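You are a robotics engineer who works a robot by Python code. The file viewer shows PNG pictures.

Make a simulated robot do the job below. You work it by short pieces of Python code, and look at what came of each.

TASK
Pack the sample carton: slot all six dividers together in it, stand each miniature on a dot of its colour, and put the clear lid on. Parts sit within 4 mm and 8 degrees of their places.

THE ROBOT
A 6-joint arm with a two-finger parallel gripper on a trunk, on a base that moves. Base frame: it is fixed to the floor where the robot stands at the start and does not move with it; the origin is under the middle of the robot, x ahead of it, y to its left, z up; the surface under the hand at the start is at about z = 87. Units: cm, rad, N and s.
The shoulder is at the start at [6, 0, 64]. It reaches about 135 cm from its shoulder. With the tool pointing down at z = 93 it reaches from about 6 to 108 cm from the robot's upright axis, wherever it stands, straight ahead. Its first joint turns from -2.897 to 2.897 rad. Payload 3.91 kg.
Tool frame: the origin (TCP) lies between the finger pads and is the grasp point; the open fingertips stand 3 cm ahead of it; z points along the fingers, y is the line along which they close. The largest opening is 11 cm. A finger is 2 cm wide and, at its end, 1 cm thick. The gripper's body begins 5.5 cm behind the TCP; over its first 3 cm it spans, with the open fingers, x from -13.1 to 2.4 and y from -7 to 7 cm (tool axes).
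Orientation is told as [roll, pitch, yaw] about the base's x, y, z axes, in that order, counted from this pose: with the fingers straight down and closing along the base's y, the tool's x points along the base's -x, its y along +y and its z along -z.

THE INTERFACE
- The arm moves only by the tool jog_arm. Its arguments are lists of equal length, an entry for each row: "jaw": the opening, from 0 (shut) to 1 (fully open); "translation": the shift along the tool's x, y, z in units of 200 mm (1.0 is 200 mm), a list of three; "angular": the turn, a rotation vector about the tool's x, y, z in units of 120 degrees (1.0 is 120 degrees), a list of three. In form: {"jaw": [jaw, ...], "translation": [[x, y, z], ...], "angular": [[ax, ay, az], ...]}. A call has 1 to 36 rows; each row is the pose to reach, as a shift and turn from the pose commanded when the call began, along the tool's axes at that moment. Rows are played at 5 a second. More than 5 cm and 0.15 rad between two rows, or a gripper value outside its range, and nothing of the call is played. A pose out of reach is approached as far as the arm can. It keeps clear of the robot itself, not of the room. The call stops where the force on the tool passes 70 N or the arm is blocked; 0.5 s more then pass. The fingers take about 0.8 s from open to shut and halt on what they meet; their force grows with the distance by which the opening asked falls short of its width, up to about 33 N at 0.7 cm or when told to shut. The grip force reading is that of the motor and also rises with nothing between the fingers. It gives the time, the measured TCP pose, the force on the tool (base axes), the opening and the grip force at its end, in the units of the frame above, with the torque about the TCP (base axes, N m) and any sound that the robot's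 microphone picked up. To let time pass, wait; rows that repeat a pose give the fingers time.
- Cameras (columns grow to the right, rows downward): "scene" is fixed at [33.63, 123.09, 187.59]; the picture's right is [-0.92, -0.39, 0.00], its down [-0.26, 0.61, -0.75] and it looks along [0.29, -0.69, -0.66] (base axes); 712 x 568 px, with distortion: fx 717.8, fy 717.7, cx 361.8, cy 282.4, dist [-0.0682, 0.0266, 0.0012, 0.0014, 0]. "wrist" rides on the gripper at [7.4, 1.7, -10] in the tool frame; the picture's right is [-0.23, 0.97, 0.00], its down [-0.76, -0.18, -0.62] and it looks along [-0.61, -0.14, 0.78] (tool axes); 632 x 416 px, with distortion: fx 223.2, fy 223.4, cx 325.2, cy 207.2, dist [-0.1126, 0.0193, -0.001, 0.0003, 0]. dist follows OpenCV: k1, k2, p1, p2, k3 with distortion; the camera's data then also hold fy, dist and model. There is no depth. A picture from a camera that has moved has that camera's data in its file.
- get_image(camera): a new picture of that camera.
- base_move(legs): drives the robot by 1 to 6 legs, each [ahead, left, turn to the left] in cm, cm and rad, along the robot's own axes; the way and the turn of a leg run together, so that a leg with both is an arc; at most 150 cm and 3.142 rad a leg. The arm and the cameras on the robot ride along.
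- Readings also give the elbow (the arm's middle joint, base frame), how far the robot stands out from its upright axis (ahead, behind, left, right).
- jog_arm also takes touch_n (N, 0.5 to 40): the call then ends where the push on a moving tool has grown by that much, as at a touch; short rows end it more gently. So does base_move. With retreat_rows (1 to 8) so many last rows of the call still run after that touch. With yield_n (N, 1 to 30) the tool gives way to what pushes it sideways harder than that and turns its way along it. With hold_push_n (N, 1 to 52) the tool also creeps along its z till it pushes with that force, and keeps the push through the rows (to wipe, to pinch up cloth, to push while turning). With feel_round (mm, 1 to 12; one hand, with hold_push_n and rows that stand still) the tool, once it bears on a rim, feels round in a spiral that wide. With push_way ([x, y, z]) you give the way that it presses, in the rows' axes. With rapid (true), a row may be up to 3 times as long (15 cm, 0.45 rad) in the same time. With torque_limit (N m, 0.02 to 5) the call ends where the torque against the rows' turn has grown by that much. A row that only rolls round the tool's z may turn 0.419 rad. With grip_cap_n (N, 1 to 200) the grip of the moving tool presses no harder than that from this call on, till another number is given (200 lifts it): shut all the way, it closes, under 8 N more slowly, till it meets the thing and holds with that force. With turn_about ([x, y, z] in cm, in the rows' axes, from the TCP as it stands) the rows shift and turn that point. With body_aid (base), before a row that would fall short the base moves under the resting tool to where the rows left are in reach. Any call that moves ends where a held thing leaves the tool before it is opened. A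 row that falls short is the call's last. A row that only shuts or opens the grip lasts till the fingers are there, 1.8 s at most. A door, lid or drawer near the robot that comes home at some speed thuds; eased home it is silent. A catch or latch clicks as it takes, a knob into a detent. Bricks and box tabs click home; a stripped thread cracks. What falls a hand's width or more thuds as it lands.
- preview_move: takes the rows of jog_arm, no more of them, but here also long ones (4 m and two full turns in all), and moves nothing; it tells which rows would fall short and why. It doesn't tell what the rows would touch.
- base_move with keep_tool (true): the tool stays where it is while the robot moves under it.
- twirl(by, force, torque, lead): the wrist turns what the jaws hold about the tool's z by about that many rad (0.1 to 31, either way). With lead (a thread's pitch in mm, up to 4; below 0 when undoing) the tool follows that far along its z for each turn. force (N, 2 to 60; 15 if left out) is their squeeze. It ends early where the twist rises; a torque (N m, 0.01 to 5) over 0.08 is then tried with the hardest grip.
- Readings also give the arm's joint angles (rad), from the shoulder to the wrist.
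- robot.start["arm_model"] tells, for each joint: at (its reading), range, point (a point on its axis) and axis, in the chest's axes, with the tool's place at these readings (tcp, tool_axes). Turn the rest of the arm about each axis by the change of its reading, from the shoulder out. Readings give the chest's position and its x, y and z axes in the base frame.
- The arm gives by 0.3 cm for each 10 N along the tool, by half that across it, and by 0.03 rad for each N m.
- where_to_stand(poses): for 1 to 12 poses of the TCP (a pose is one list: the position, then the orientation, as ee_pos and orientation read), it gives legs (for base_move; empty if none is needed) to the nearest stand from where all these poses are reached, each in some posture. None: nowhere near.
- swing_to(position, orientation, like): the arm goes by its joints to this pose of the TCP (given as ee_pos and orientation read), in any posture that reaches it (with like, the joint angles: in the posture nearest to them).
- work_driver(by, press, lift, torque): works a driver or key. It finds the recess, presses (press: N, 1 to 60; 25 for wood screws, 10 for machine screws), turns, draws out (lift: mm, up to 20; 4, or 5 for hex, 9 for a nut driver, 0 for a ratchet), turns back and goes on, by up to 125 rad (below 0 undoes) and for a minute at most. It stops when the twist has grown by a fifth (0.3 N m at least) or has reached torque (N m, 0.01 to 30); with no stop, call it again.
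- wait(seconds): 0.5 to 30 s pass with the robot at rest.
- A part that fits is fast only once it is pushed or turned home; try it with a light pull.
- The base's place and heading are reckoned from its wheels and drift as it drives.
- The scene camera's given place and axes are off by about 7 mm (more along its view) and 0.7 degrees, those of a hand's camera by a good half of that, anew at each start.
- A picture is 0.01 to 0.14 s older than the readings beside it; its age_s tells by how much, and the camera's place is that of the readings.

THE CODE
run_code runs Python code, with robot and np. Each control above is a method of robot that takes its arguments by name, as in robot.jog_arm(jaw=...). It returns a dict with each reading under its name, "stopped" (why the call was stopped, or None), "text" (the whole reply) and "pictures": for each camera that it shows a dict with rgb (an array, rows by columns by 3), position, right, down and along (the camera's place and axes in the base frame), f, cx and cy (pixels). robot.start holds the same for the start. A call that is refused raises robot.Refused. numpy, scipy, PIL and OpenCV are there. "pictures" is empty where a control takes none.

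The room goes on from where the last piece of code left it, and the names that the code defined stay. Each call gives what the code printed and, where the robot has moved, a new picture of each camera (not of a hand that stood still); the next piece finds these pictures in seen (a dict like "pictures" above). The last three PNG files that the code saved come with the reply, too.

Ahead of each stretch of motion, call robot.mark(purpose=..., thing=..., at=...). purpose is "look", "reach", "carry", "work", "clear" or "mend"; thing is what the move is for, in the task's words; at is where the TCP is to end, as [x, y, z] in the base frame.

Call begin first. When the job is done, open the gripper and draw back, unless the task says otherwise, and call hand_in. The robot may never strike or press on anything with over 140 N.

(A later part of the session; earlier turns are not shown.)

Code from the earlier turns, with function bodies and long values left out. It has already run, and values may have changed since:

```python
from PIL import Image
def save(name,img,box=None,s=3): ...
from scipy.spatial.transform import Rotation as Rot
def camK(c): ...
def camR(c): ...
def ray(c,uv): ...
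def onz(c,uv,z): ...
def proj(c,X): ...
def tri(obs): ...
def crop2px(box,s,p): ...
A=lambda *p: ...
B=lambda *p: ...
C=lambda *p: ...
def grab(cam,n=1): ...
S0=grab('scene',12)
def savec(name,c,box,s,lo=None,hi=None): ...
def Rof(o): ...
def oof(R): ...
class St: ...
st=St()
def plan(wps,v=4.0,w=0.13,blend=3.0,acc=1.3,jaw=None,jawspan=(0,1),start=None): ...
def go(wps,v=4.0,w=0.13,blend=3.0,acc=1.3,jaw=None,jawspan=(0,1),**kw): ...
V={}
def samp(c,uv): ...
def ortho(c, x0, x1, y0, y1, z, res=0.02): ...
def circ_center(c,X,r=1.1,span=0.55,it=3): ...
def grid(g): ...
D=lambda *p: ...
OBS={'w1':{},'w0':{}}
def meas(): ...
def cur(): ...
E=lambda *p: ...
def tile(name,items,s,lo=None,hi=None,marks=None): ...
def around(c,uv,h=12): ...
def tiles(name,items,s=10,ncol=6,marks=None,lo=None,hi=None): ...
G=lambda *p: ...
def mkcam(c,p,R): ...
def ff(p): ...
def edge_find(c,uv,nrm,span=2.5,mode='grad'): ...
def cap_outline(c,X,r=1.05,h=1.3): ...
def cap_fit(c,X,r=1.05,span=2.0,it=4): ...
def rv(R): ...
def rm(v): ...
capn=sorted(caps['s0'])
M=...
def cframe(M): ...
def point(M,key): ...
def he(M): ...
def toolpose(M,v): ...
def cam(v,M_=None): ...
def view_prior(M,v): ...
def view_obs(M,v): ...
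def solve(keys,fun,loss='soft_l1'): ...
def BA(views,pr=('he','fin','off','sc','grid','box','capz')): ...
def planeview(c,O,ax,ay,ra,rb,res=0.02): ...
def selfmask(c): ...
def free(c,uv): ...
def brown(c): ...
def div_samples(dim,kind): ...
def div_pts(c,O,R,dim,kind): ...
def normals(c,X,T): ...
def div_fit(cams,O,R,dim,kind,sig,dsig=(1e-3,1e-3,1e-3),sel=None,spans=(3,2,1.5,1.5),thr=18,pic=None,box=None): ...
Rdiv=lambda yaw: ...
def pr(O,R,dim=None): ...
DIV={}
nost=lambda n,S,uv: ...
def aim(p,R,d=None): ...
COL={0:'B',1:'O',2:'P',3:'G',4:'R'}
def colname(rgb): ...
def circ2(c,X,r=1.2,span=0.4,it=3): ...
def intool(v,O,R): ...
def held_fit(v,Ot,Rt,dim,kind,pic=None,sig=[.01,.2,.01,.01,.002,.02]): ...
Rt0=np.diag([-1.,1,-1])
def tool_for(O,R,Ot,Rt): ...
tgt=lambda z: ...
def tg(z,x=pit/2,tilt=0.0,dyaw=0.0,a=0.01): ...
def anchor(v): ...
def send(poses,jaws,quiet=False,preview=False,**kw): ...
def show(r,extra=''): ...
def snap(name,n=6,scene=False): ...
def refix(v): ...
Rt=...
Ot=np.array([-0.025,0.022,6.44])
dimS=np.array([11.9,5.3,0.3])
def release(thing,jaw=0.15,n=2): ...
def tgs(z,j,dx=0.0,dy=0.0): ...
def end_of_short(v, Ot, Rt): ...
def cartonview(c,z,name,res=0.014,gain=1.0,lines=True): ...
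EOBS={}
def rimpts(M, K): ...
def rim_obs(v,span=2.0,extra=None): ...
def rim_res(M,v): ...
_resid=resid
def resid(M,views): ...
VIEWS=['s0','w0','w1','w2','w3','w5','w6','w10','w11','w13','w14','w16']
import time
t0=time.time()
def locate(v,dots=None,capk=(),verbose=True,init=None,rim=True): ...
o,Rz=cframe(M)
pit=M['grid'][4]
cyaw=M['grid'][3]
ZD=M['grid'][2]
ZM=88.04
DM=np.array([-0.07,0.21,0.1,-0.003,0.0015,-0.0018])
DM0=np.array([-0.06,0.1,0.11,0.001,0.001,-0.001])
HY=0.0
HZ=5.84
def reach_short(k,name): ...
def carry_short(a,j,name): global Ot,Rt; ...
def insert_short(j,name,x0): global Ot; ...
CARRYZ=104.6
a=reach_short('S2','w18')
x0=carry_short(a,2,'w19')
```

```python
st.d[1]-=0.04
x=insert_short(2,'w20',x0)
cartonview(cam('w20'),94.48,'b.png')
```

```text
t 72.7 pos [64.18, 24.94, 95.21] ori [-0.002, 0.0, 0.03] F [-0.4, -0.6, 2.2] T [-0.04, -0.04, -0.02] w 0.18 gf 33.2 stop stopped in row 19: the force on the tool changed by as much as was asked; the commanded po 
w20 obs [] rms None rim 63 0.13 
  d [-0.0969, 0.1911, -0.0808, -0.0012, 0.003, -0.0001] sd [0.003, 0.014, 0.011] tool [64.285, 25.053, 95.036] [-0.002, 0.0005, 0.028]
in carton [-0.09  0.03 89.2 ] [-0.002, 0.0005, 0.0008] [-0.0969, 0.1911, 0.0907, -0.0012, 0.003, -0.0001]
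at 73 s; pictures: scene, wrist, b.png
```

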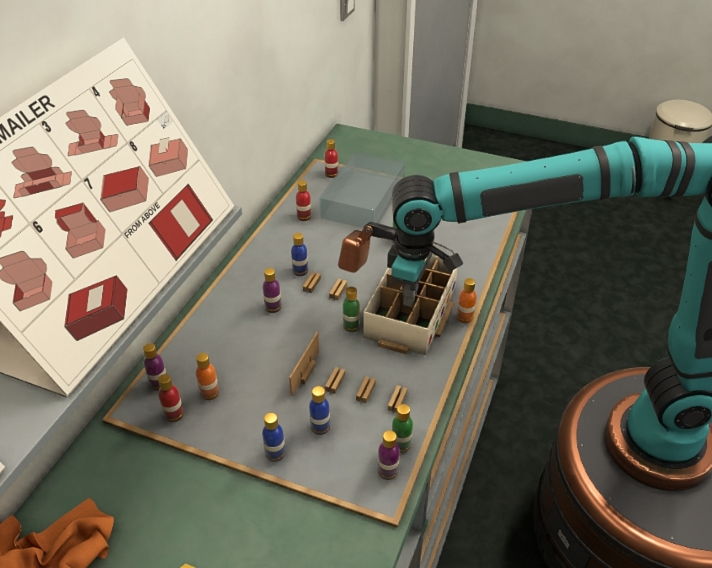

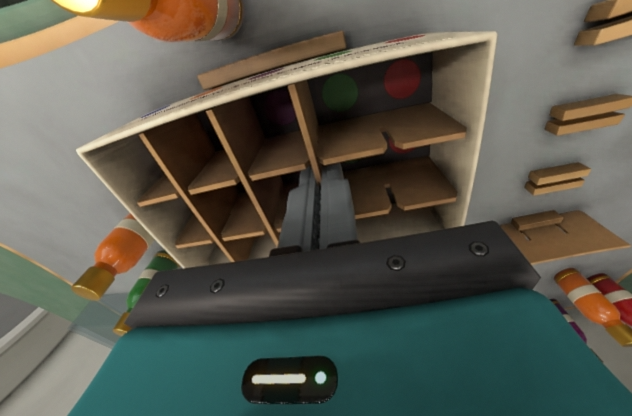

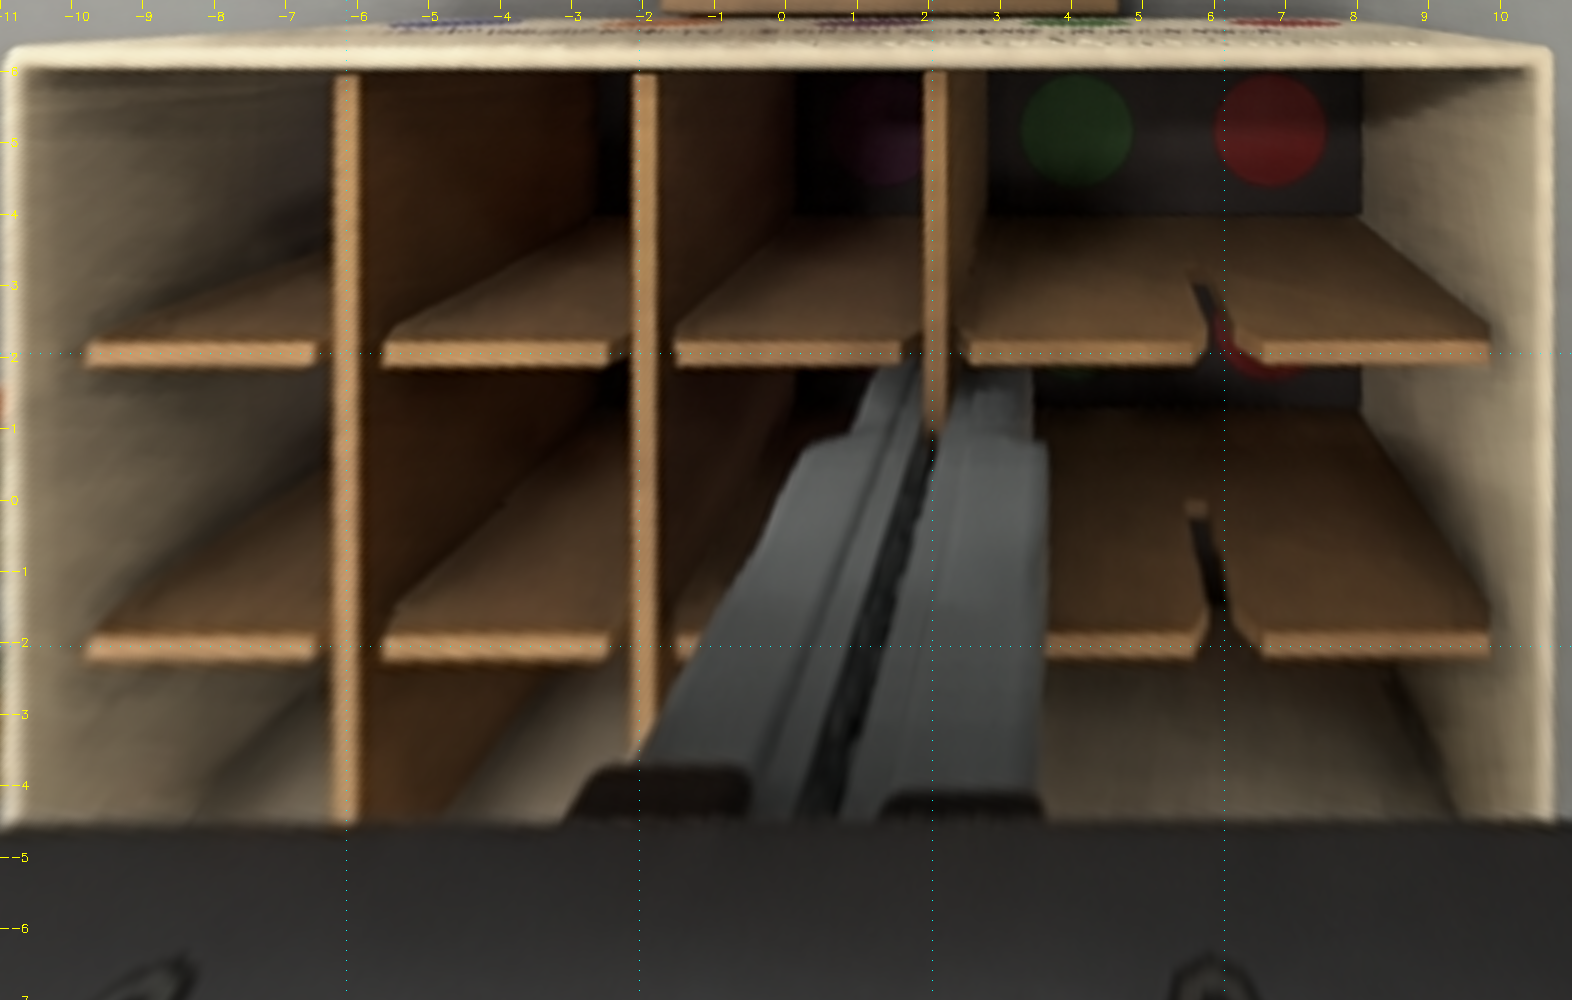

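```python
DM0=np.array([-0.07,0.16,0.1,0.0,0.002,-0.001])
release('short divider')
a=reach_short('S1','w21')
assert abs(a[0][0])<0.4 and abs(a[0][1])<0.3
x0=carry_short(a,3,'w22')
```

```text
t 73.4 pos [64.22, 24.9, 95.16] ori [-0.002, 0.0, 0.03] F [0.3, 0.1, 0.9] T [-0.04, 0.0, -0.01] w 1.66 gf 0.0 stop  
   mean force [-0.19, -0.36, 0.54]
t 77.6 pos [76.81, 46.34, 93.78] ori [0.001, -0.001, 1.596] F [0.0, -0.6, -0.1] T [-0.01, 0.01, 0.01] w 1.78 gf 0.1 stop  
w21 obs [] rms None rim 0 None 
  d [-0.0669, 0.2122, 0.0322, -0.0025, 0.0019, -0.0037] sd [0.058, 0.059, 0.066] tool [76.832, 46.335, 93.812] [0.0004, -0.0005, 1.5956]
n [32] med 0.17 sd [0.011, 0.03, 0.03, 0.003, 0.002, 0.006, 0.001, 0.001, 0.001]
O [0.017, -0.045, 5.772] rpy [3.1406, -0.0005, -3.1358] 
t 78.5 pos [76.83, 46.31, 93.87] ori [0.002, 0.001, 1.596] F [-0.5, 1.3, -0.8] T [-0.04, 0.0, -0.03] w 0.18 gf 33.1 stop  
   mean force [0.26, -0.25, 0.1]
t 82.6 pos [64.32, 29.05, 101.42] ori [0.002, 0.001, 0.03] F [0.2, 0.5, 0.8] T [-0.04, -0.04, 0.03] w 0.17 gf 33.2 stop  
w22 obs [(0, 4)] rms 0.68 rim 86 0.22 
  d [-0.0549, 0.1711, 0.1198, 0.0016, 0.0043, -0.0002] sd [0.011, 0.014, 0.019] tool [64.332, 29.122, 101.36] [0.0017, 0.0023, 0.028]
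n [33] med 0.15 sd [0.012, 0.019, 0.01, 0.002, 0.002, 0.004, 0.001, 0.001, 0.001]
O [0.049, 0.004, 5.84] rpy [-3.1359, -0.0009, 3.1407] 
in carton [-0.03  0.02 95.52] [0.0074, 0.0031, 0.0017]
at 83 s; pictures: scene, wrist, a.png
```

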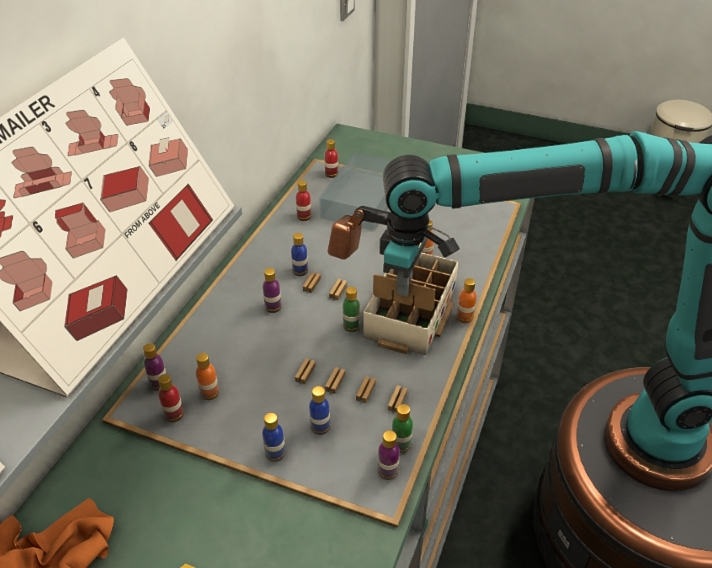

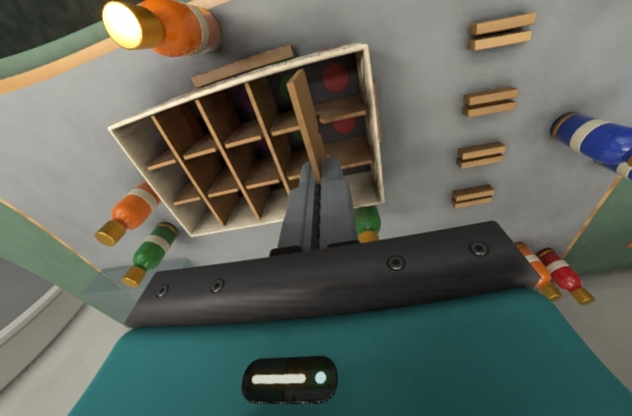

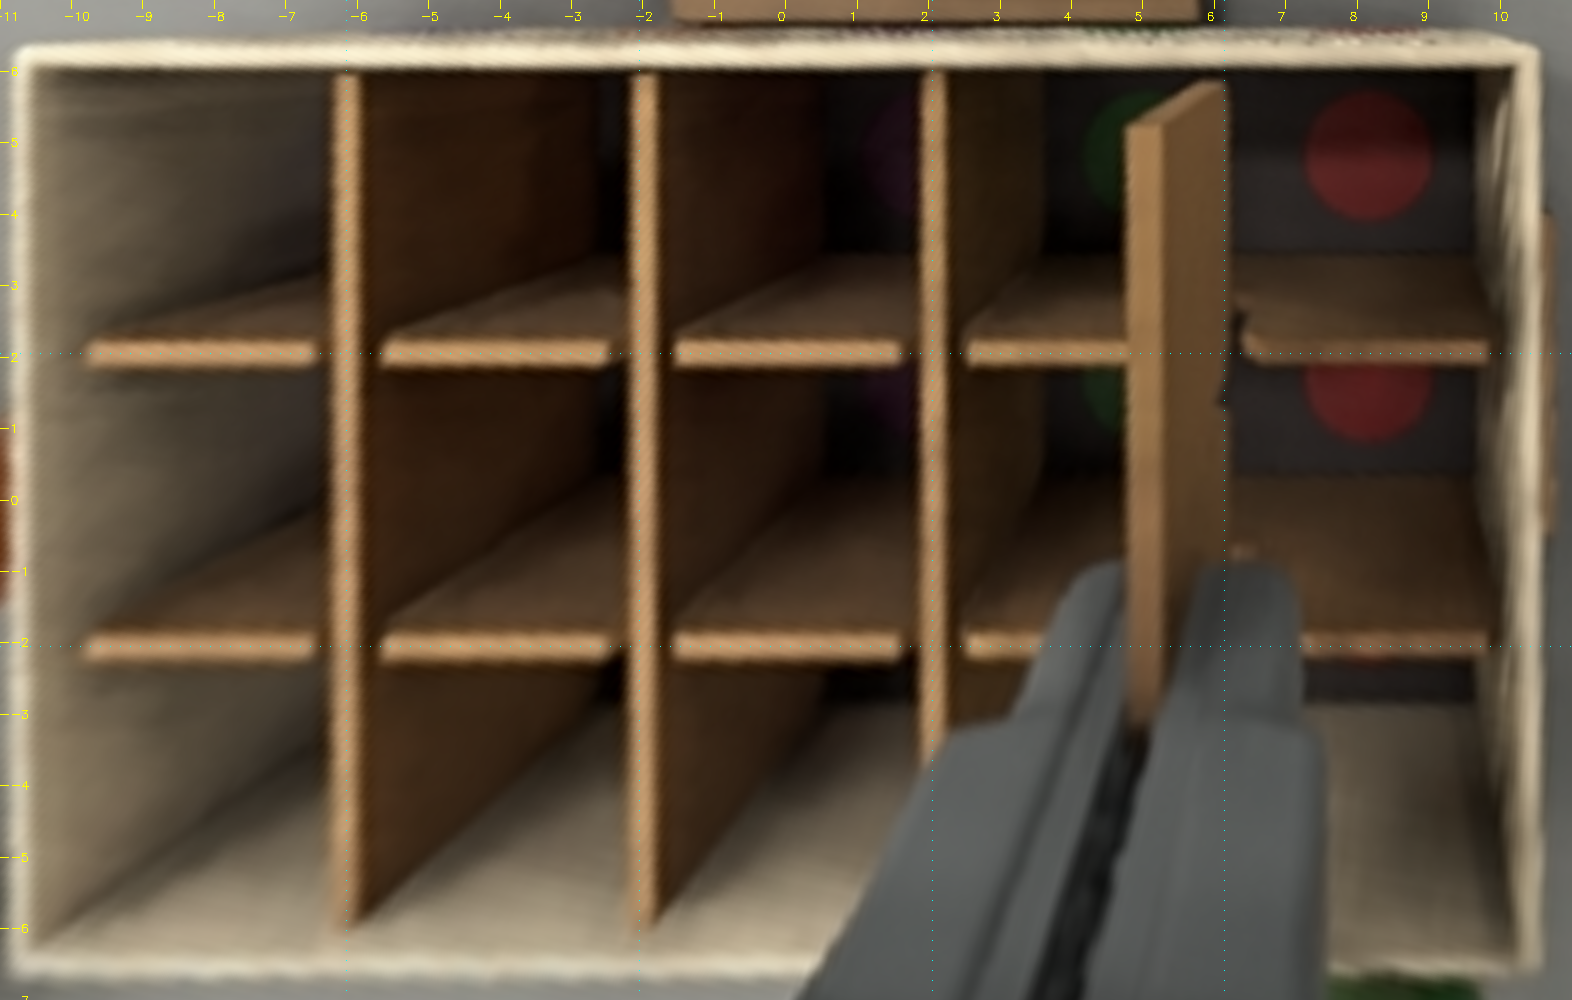

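```python
st.d[1]-=0.04;st.d[0]-=0.05
x=insert_short(3,'w23',x0)
cartonview(cam('w23'),94.48,'b.png')
def sideview(c,xy,z0=87.5,z1=98.5,res=0.015):
    d=np.r_[xy-c['position'][:2],0];d/=np.linalg.norm(d);ax=np.array([d[1],-d[0],0])
    return planeview(c,np.r_[xy,0],ax,[0,0,1],(-2.6,2.6),(z0,z1),res)
Image.fromarray(np.hstack([sideview(cam(v),M['cap',k]) for v,k in(('w10','B1'),('w11','P1'),('w14','O1'),('s0','O3'))])).save('a.png')
```

```text
t 87.1 pos [64.32, 29.04, 94.98] ori [0.004, -0.003, 0.03] F [-0.4, 0.5, 2.8] T [0.05, -0.05, 0.04] w 0.17 gf 32.6 stop stopped in row 19: the force on the tool changed by as much as was asked; the commanded po 
w23 obs [] rms None rim 66 0.19 
  d [-0.0862, 0.1448, 0.063, 0.005, 0.0025, 0.0038] sd [0.005, 0.009, 0.021] tool [64.328, 29.126, 94.923] [0.0041, -0.0008, 0.0316]
in carton [-0.02  0.04 89.08] [0.0041, -0.0008, 0.0044] [-0.0862, 0.1448, 0.0907, 0.005, 0.0025, 0.0038]
at 87 s; pictures: scene, wrist, b.png, a.png
```

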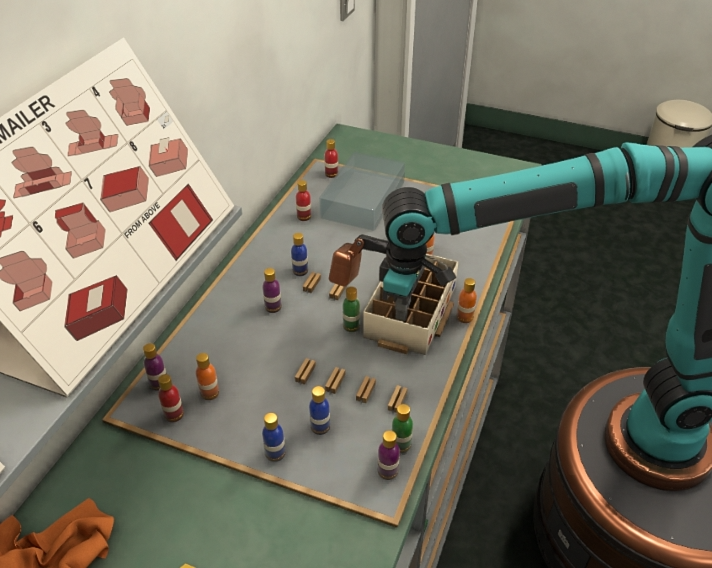

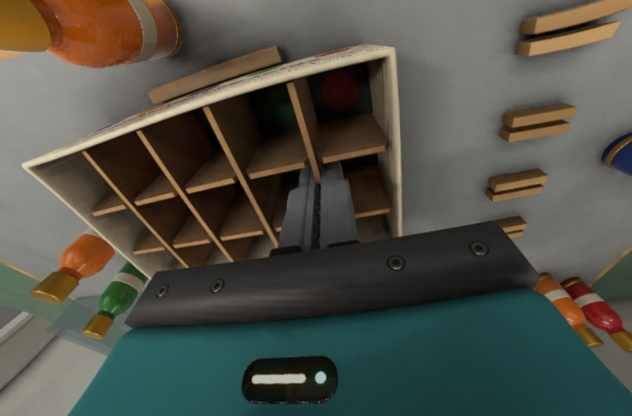

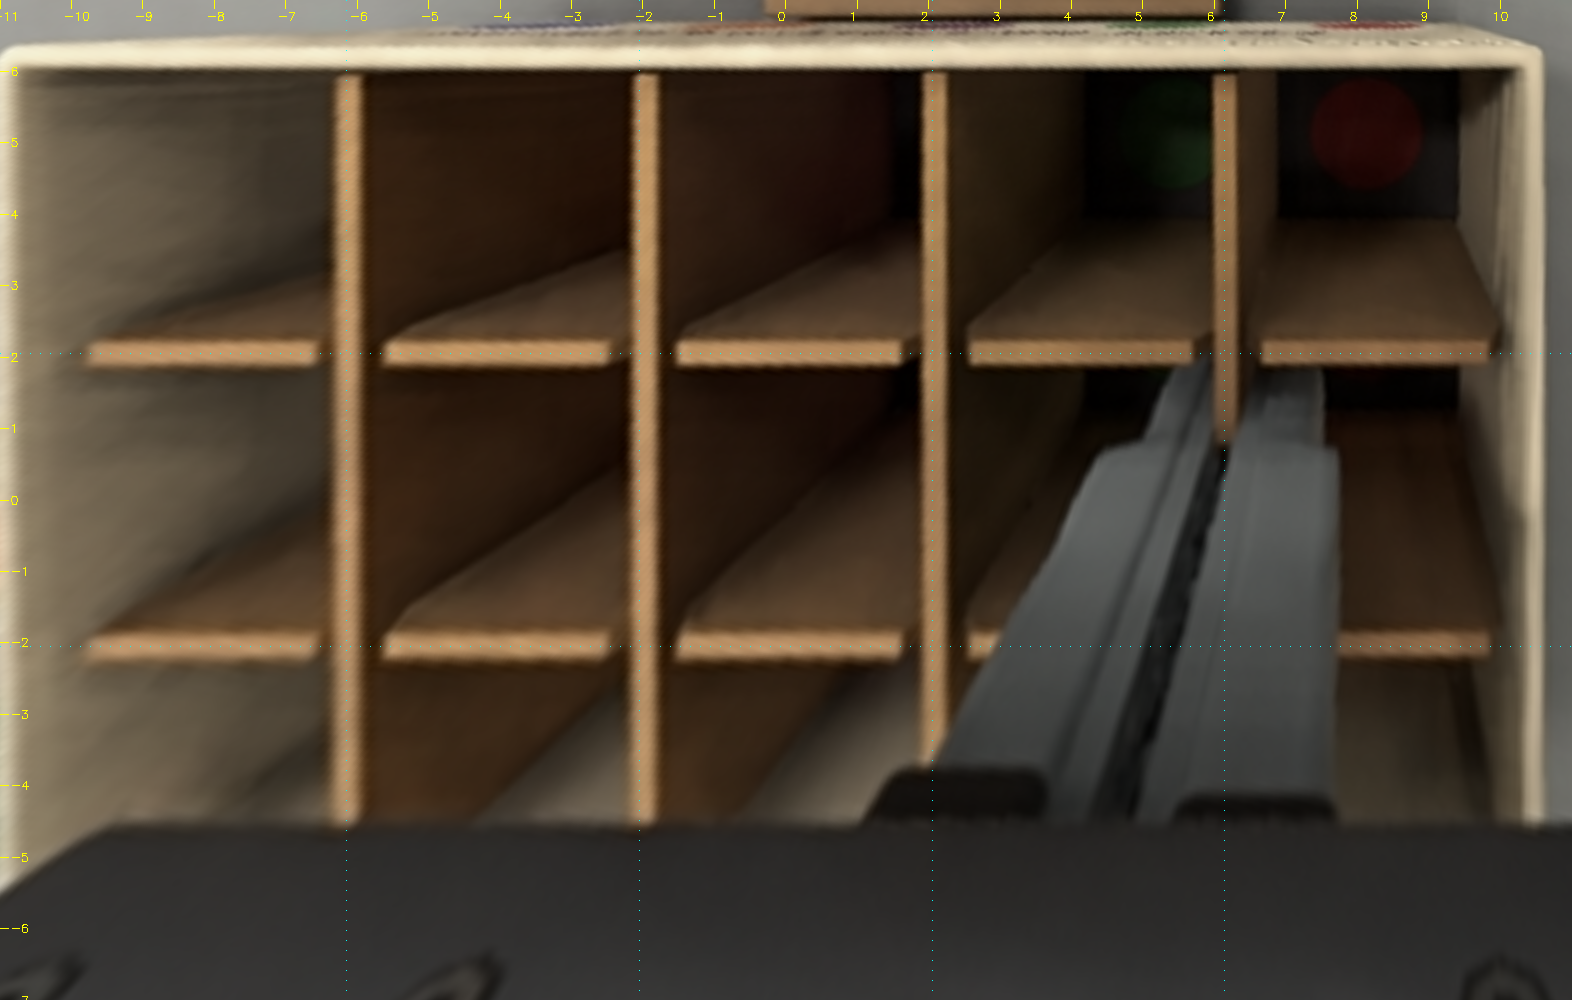

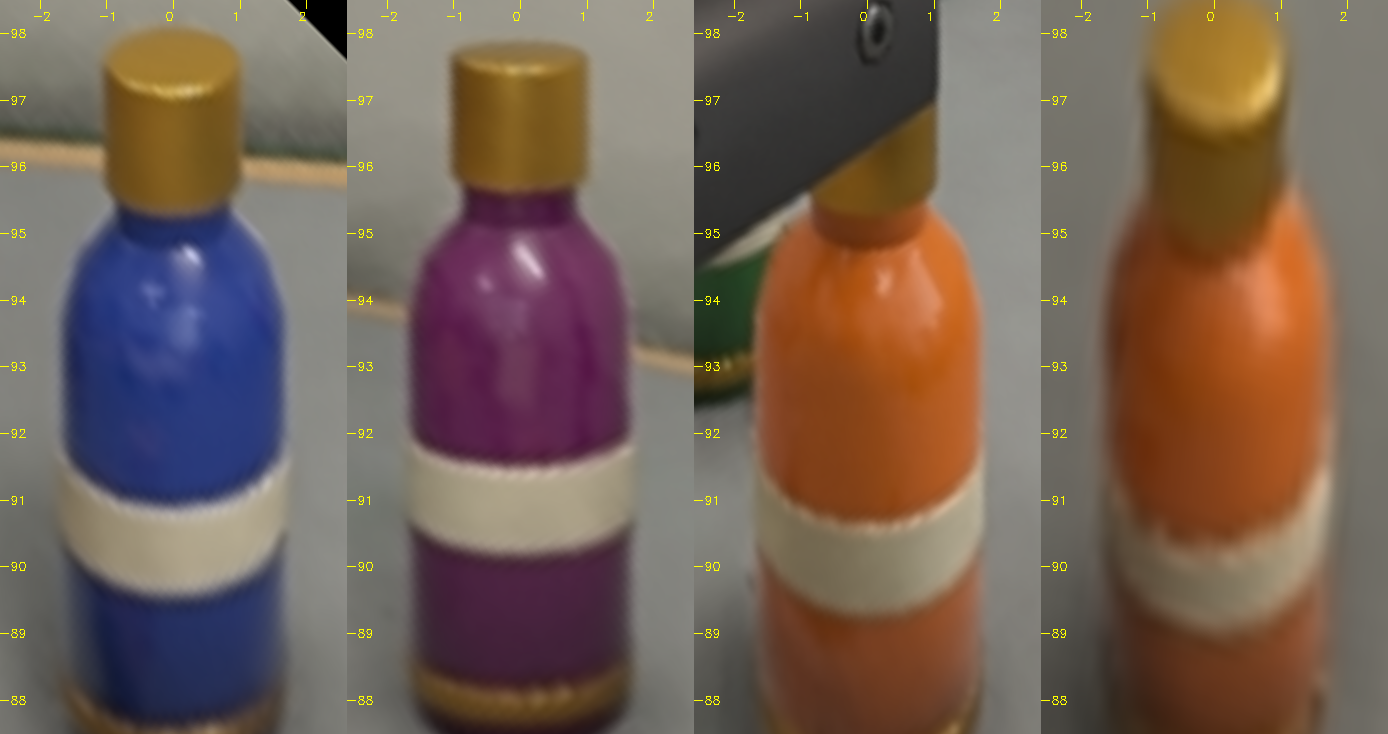

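```python
cS=cam('s0')
tile('a.png',[(cS,(0,20,360,520))],3)
tile('b.png',[(cam('w10'),(0,100,220,416)),(cam('w11'),(0,100,220,416))],3.5)
tile('c.png',[(cam('w15'),(0,100,220,416)),(cam('w21'),(0,100,260,416))],3.2)
print(onz(cS,[(338,124),(240,232),(300,166),(100,388),(0,500)],87.3))
print(onz(cS,[(315,160),(104,419),(398,523),(519,203)],88.0))
```

```text
[[109.73 -41.85  87.3 ]
 [110.04  12.95  87.3 ]
 [109.81 -17.78  87.3 ]
 [110.38  63.96  87.3 ]
 [110.63  89.57  87.3 ]]
[[106.95 -20.94  88.  ]
 [104.72  69.85  88.  ]
 [ 50.21  68.33  88.  ]
 [ 52.99 -22.72  88.  ]]
at 87 s; pictures: a.png, b.png, c.png
```

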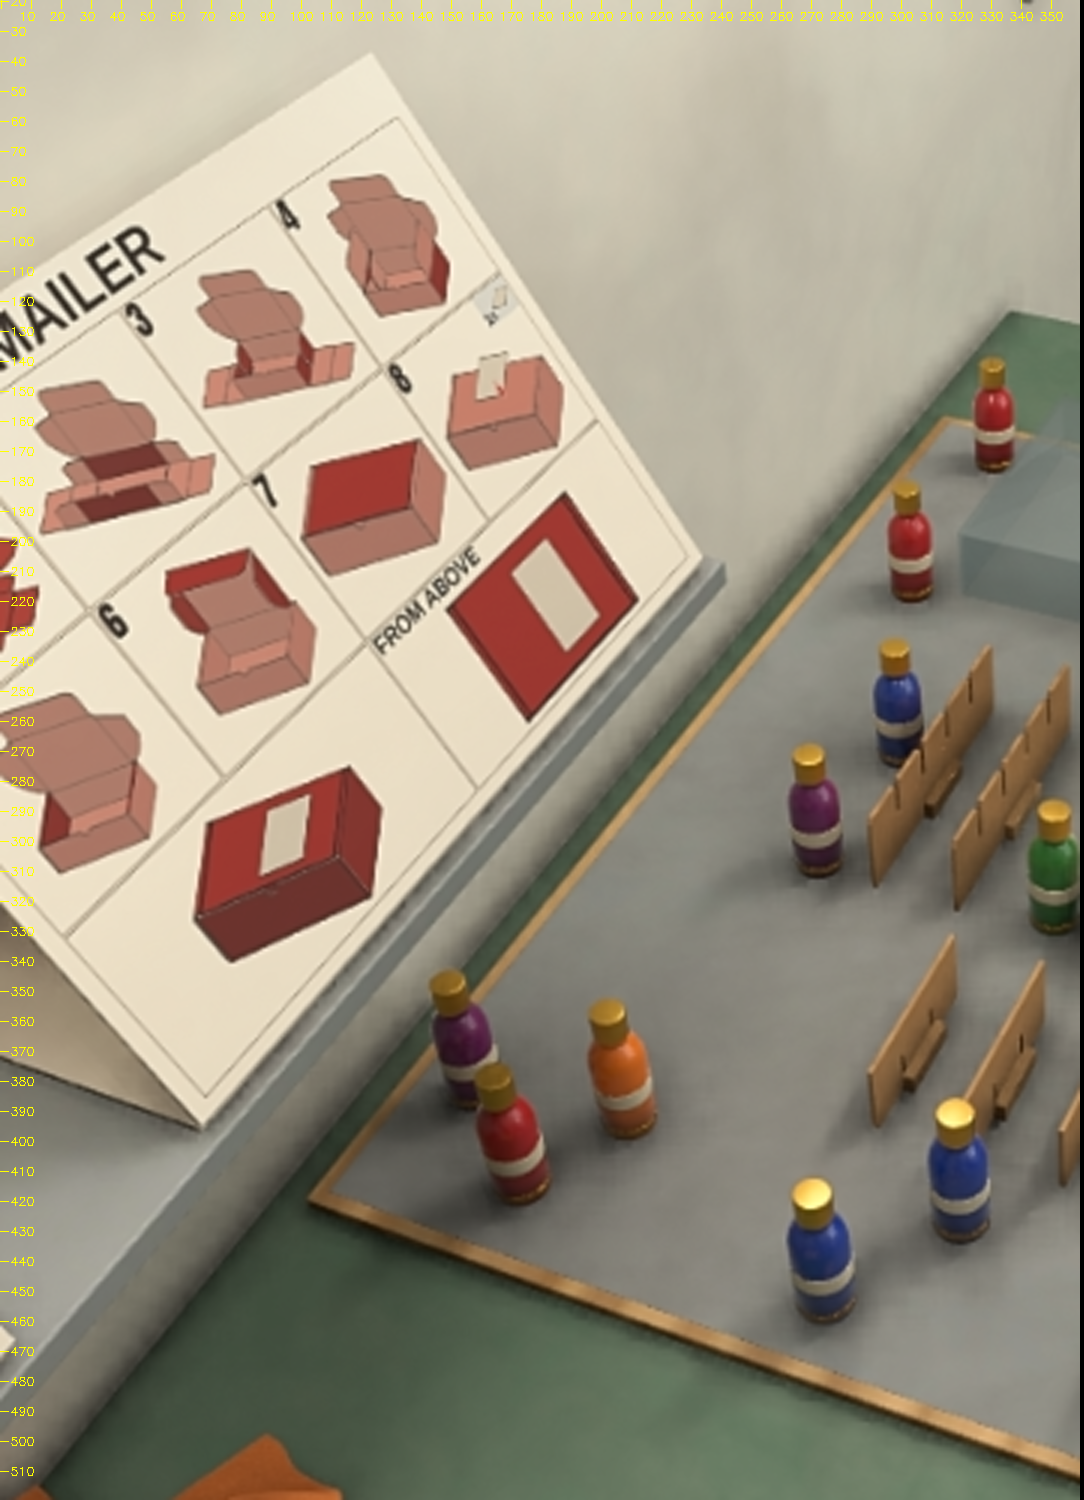

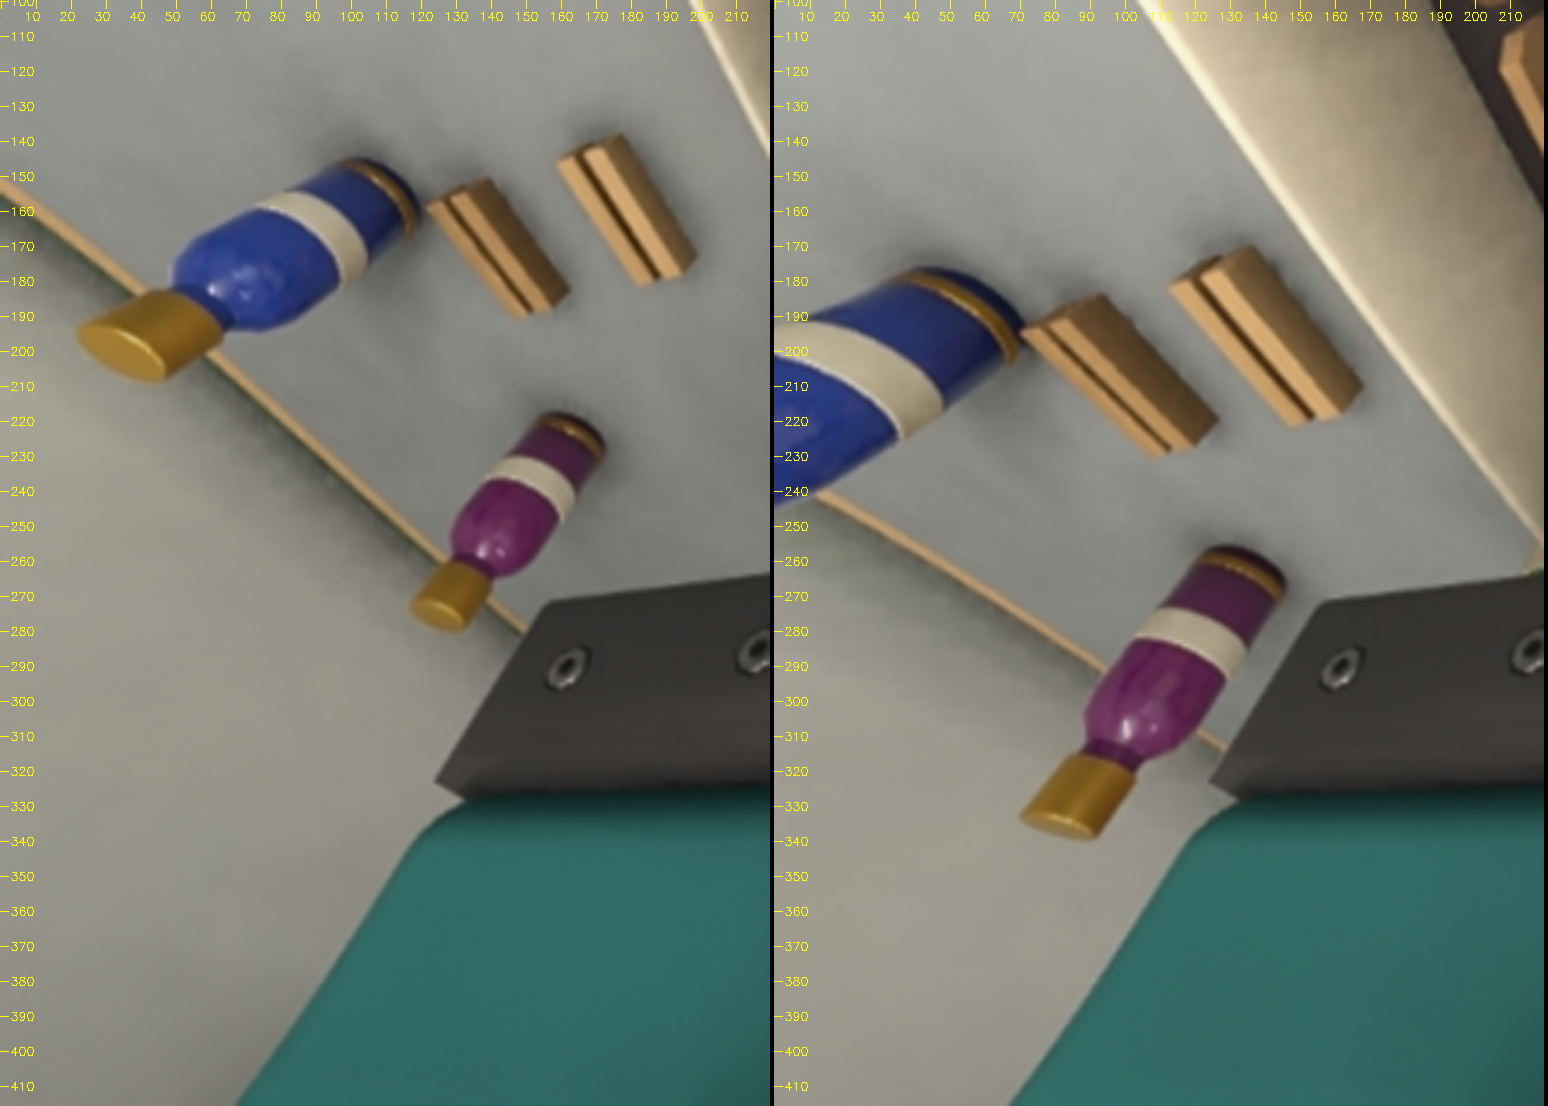

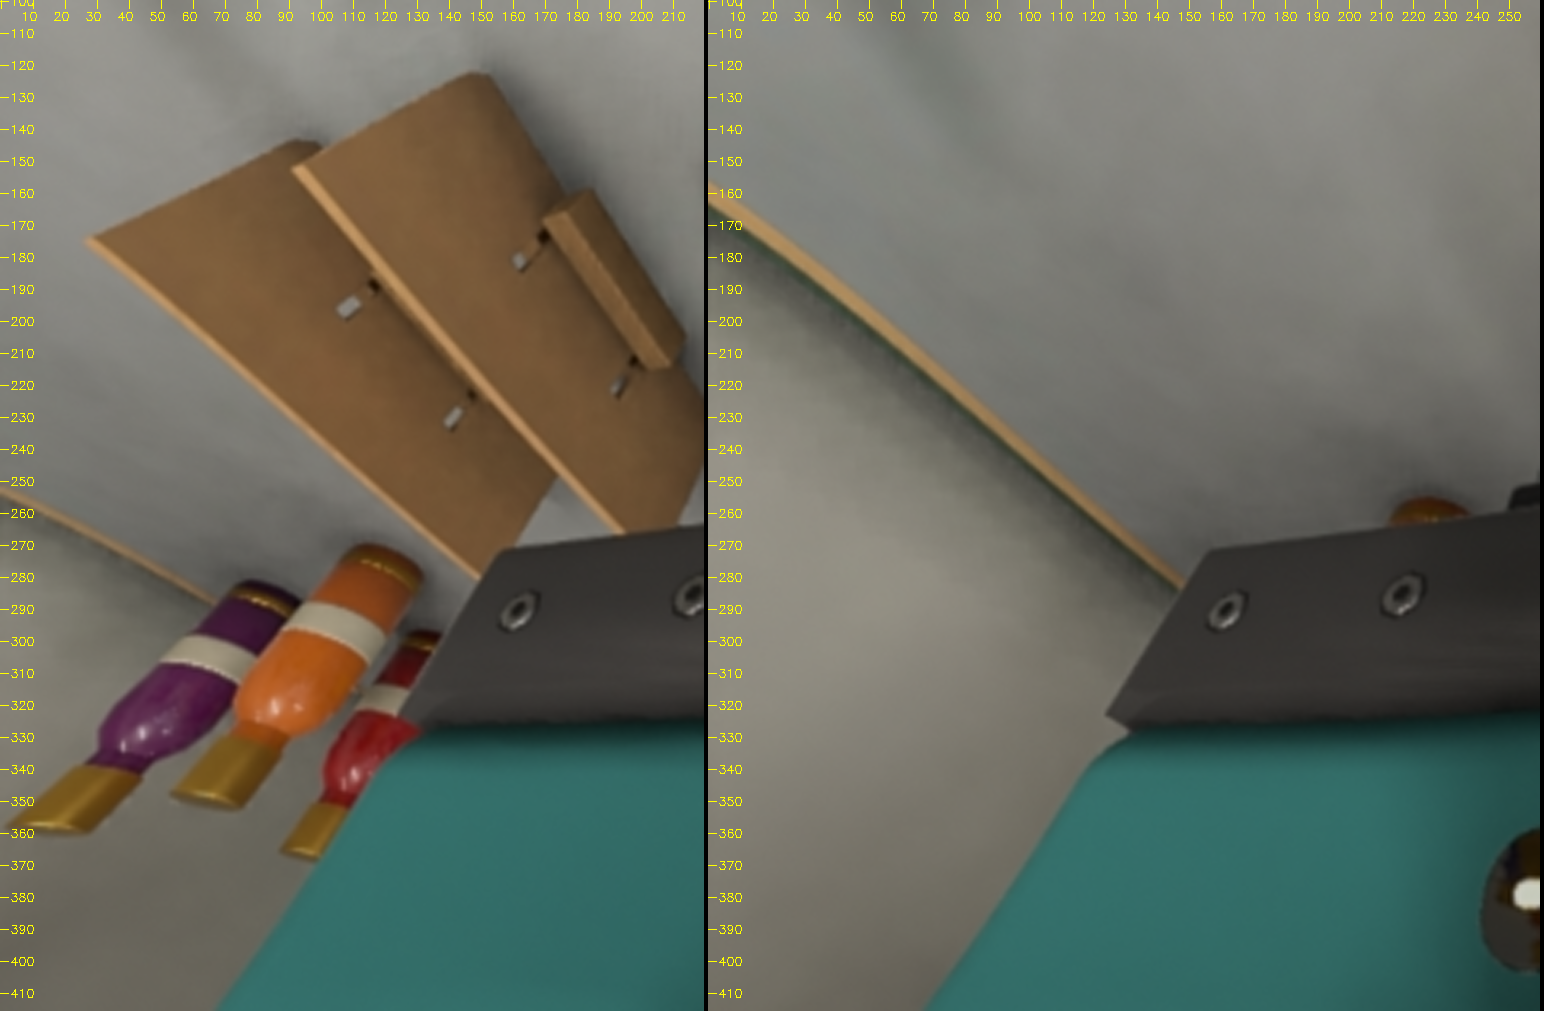

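```python
def onaxis(c,uv,ax,val):
    d=ray(c,uv)[0];p=np.array(c['position']);return p+d*(val-p[ax])/d[ax]
T=onaxis(cS,(124,37.5),0,109.5);print('board top',T)
Bc=onaxis(cS,(233.5,205.5),1,T[1]);print('board foot',Bc, onaxis(cS,(67,396),2,Bc[2]))
print('shelf front corner',onaxis(cS,(241.5,208),2,Bc[2]),onaxis(cS,(0,470),2,Bc[2]),'behind',onaxis(cS,(0,372),2,Bc[2]))
for x in(85,90,95,100,105): print(x,onaxis(cS,(241.5,208),0,x),onaxis(cS,(241.5,213.5),0,x))
# hand outline in the scene pictures
def handmarks(v):
    p,R=toolpose(M,v);pts=[]
    for z in(-5.5,-8.5):
        for t in np.linspace(0,1,30):
            pts+=[[-13.1+15.5*t,7,z],[-13.1+15.5*t,-7,z],[-13.1,-7+14*t,z],[2.4,-7+14*t,z]]
    pts+=[[0,0,z] for z in np.arange(-30,3.1,1)]+[[7.4,1.7,-10]]
    return proj(cS,p+np.array(pts)@R.T)
for v in('w2','w5','w12','w9'): V[v+'_s']['position']=cS['position']
sc=grab('scene',6)
tile('a.png',[(sc,(310,170,490,340)),(V['w2_s'],(270,100,420,280))],4.6,marks=[handmarks('w23'),handmarks('w2')])
tile('b.png',[(S0,(380,0,560,170)),(V['w12_s'],(300,240,450,420))],4.6,marks=[handmarks('w0'),handmarks('w12')])
```

```text
board top [109.5   38.19 143.9 ]
board foot [ 93.18  38.19 116.05] [ 91.72  83.74 116.05]
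shelf front corner [ 91.51  38.3  116.05] [ 91.69  96.11 116.05] behind [103.03  84.08 116.05]
85 [ 85.    47.87 124.2 ] [ 85.    48.06 123.28]
90 [ 90.    40.52 117.95] [ 90.    40.73 116.94]
95 [ 95.    33.18 111.69] [ 95.    33.41 110.6 ]
100 [100.    25.83 105.44] [100.    26.08 104.26]
105 [105.    18.48  99.19] [105.    18.75  97.92]
at 87 s; pictures: a.png, b.png
```

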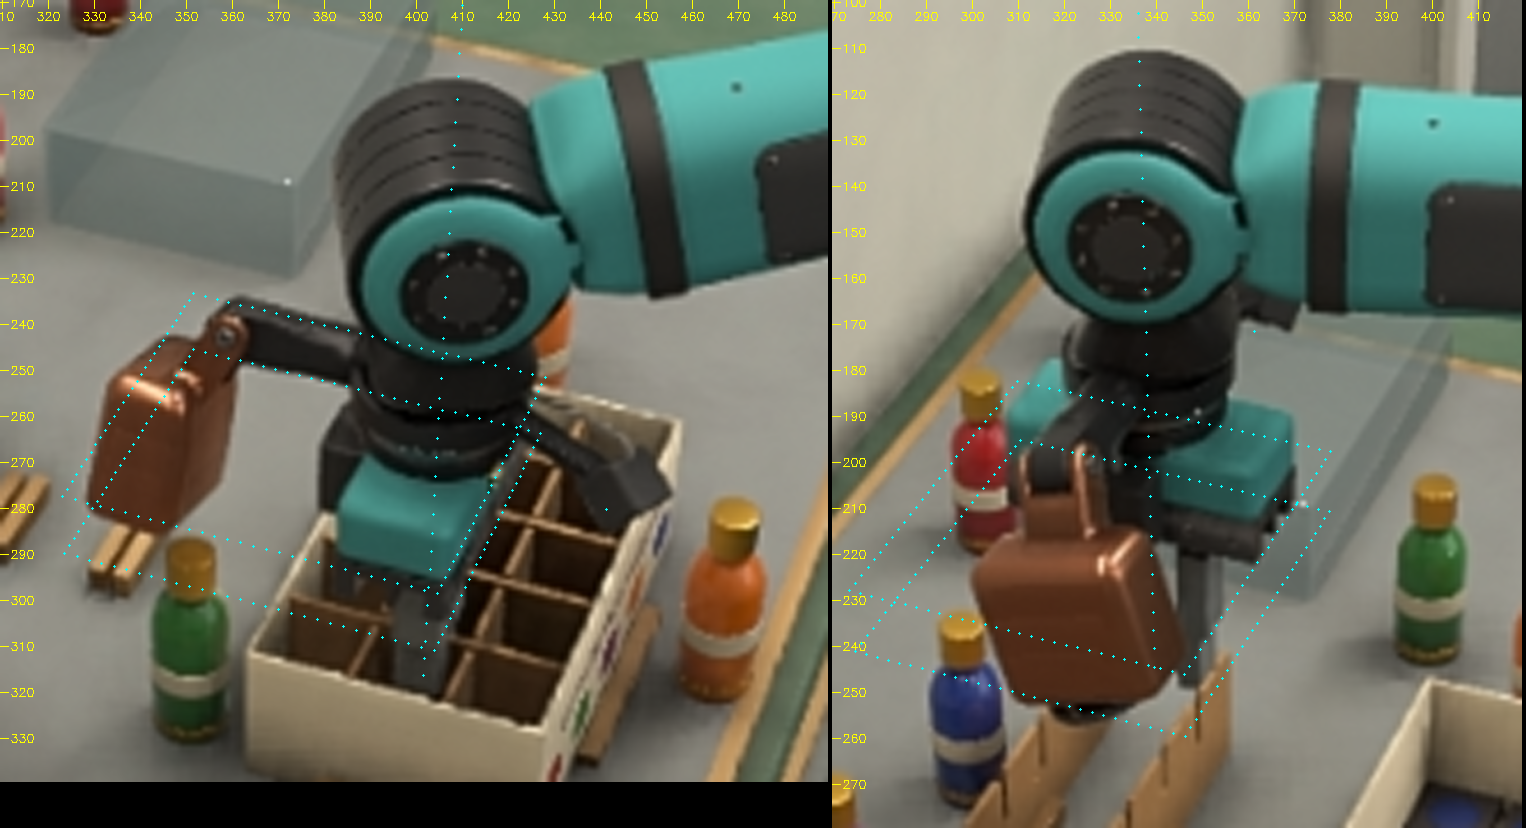

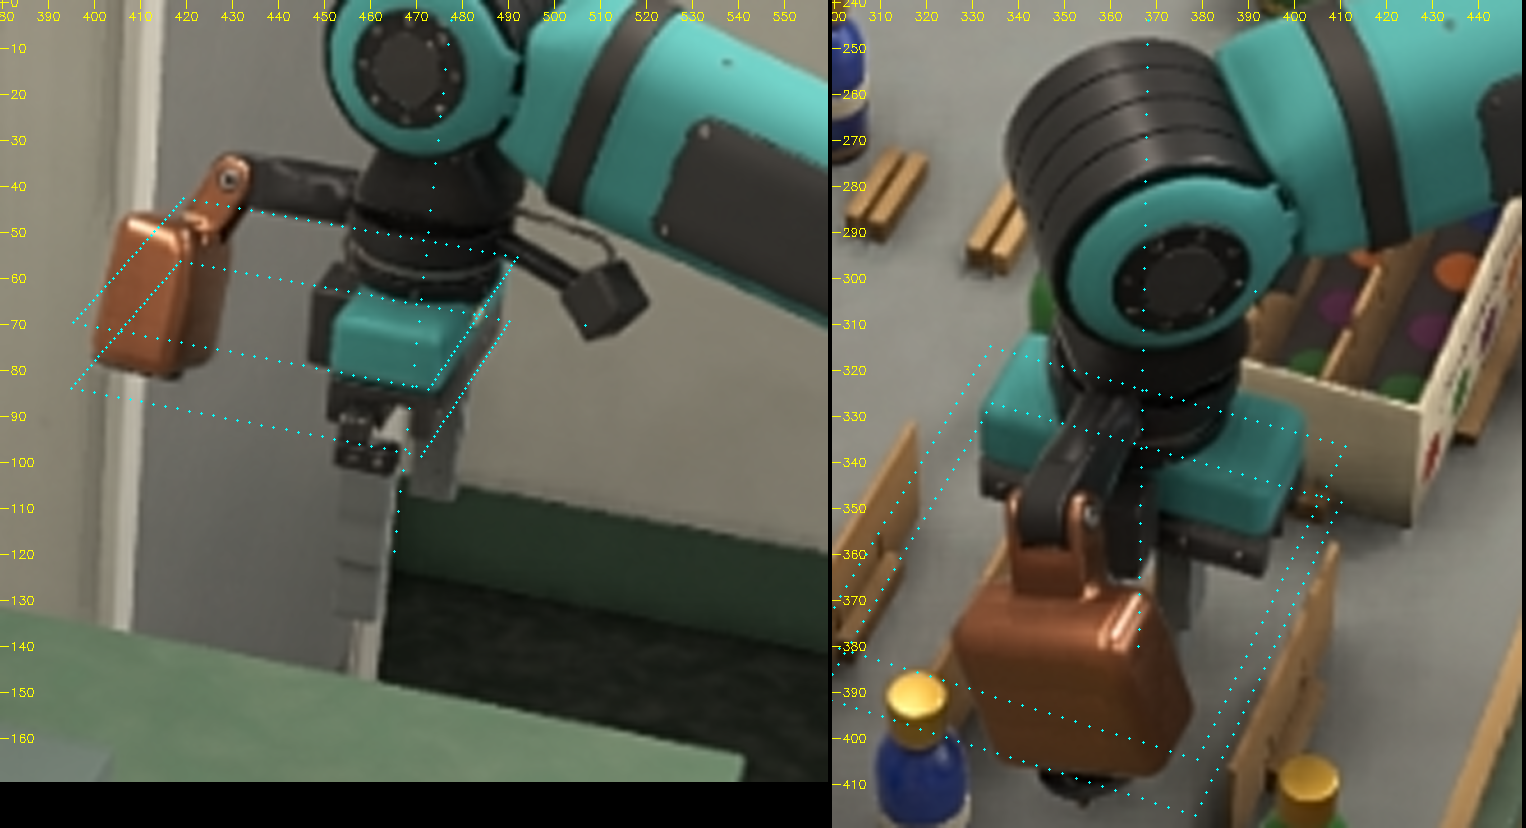

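```python
ZC=M['capz'][0];HB=ZC-ZM;GZ=ZC+1.3   # TCP height for a cap grasp
print(ZC,HB,{k:M['cap',k].round(2).tolist() for k in capn})
def cap_in_tool(v,X,pic=None):
    c=cam(v);Xf,r_,e=cap_fit(c,X,1.0,span=5,it=5);p,R=toolpose(M,v)
    if pic:
        uv=cap_outline(c,Xf,r_)[0];tile(pic,[(c,(240,90,400,250))],7,marks=[uv])
    print('cap',Xf.round(2),'r',round(r_,3),'e',round(e,2),'in tool',(R.T@(Xf-p)).round(3));return Xf,r_,e
release('short divider')
st.d=DM0.copy();X=point(M,('cap','G2'));ya=[0,0,cyaw];p,R=cur()
robot.mark(purpose='reach',thing='green miniature',at=[X[0],X[1],GZ])
r=go([(np.r_[p[:2],102.8],R),aim([X[0],X[1],102.8],ya),aim([X[0],X[1],GZ],ya)],v=3.5,blend=[2.5,1.2],jaw=0.33,jawspan=(0.3,0.7))
c=snap('w24');c=locate('w24',dots=[])
Xf,r_,e=cap_in_tool('w24',X,'a.png')
```

```text
97.64029171273613 9.600291712736123 {'B1': [90.64, 20.64], 'B2': [73.7, 64.26], 'B3': [69.09, 56.33], 'G1': [74.74, 2.31], 'G2': [73.87, 31.67], 'G3': [54.94, 54.45], 'O1': [67.45, 5.83], 'O2': [53.85, 20.53], 'O3': [90.67, 57.44], 'P1': [90.71, 32.94], 'P2': [100.48, 59.14], 'P3': [55.1, 60.15], 'R1': [98.61, 2.67], 'R2': [100.28, -16.5], 'R3': [93.94, 64.08]}
t 87.8 pos [64.32, 29.08, 94.93] ori [0.004, -0.002, 0.03] F [0.0, 0.7, -0.5] T [0.0, 0.0, -0.01] w 1.67 gf 0.0 stop  
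   mean force [-0.24, 0.36, 0.6]
t 90.1 pos [73.86, 31.54, 99.06] ori [0.004, -0.003, 0.03] F [-0.2, 0.1, 0.2] T [-0.01, 0.02, -0.02] w 3.62 gf 0.0 stop  
w24 obs [] rms None rim 51 0.28 
  d [-0.0384, 0.0746, 0.1268, 0.0031, 0.0003, 0.0025] sd [0.012, 0.011, 0.027] tool [73.898, 31.587, 98.967] [0.0031, -0.0018, 0.0307]
cap [73.81 31.69 97.64] r 1.044 e 0.14 in tool [0.08 0.1  1.33]
at 90 s; pictures: scene, wrist, a.png
```

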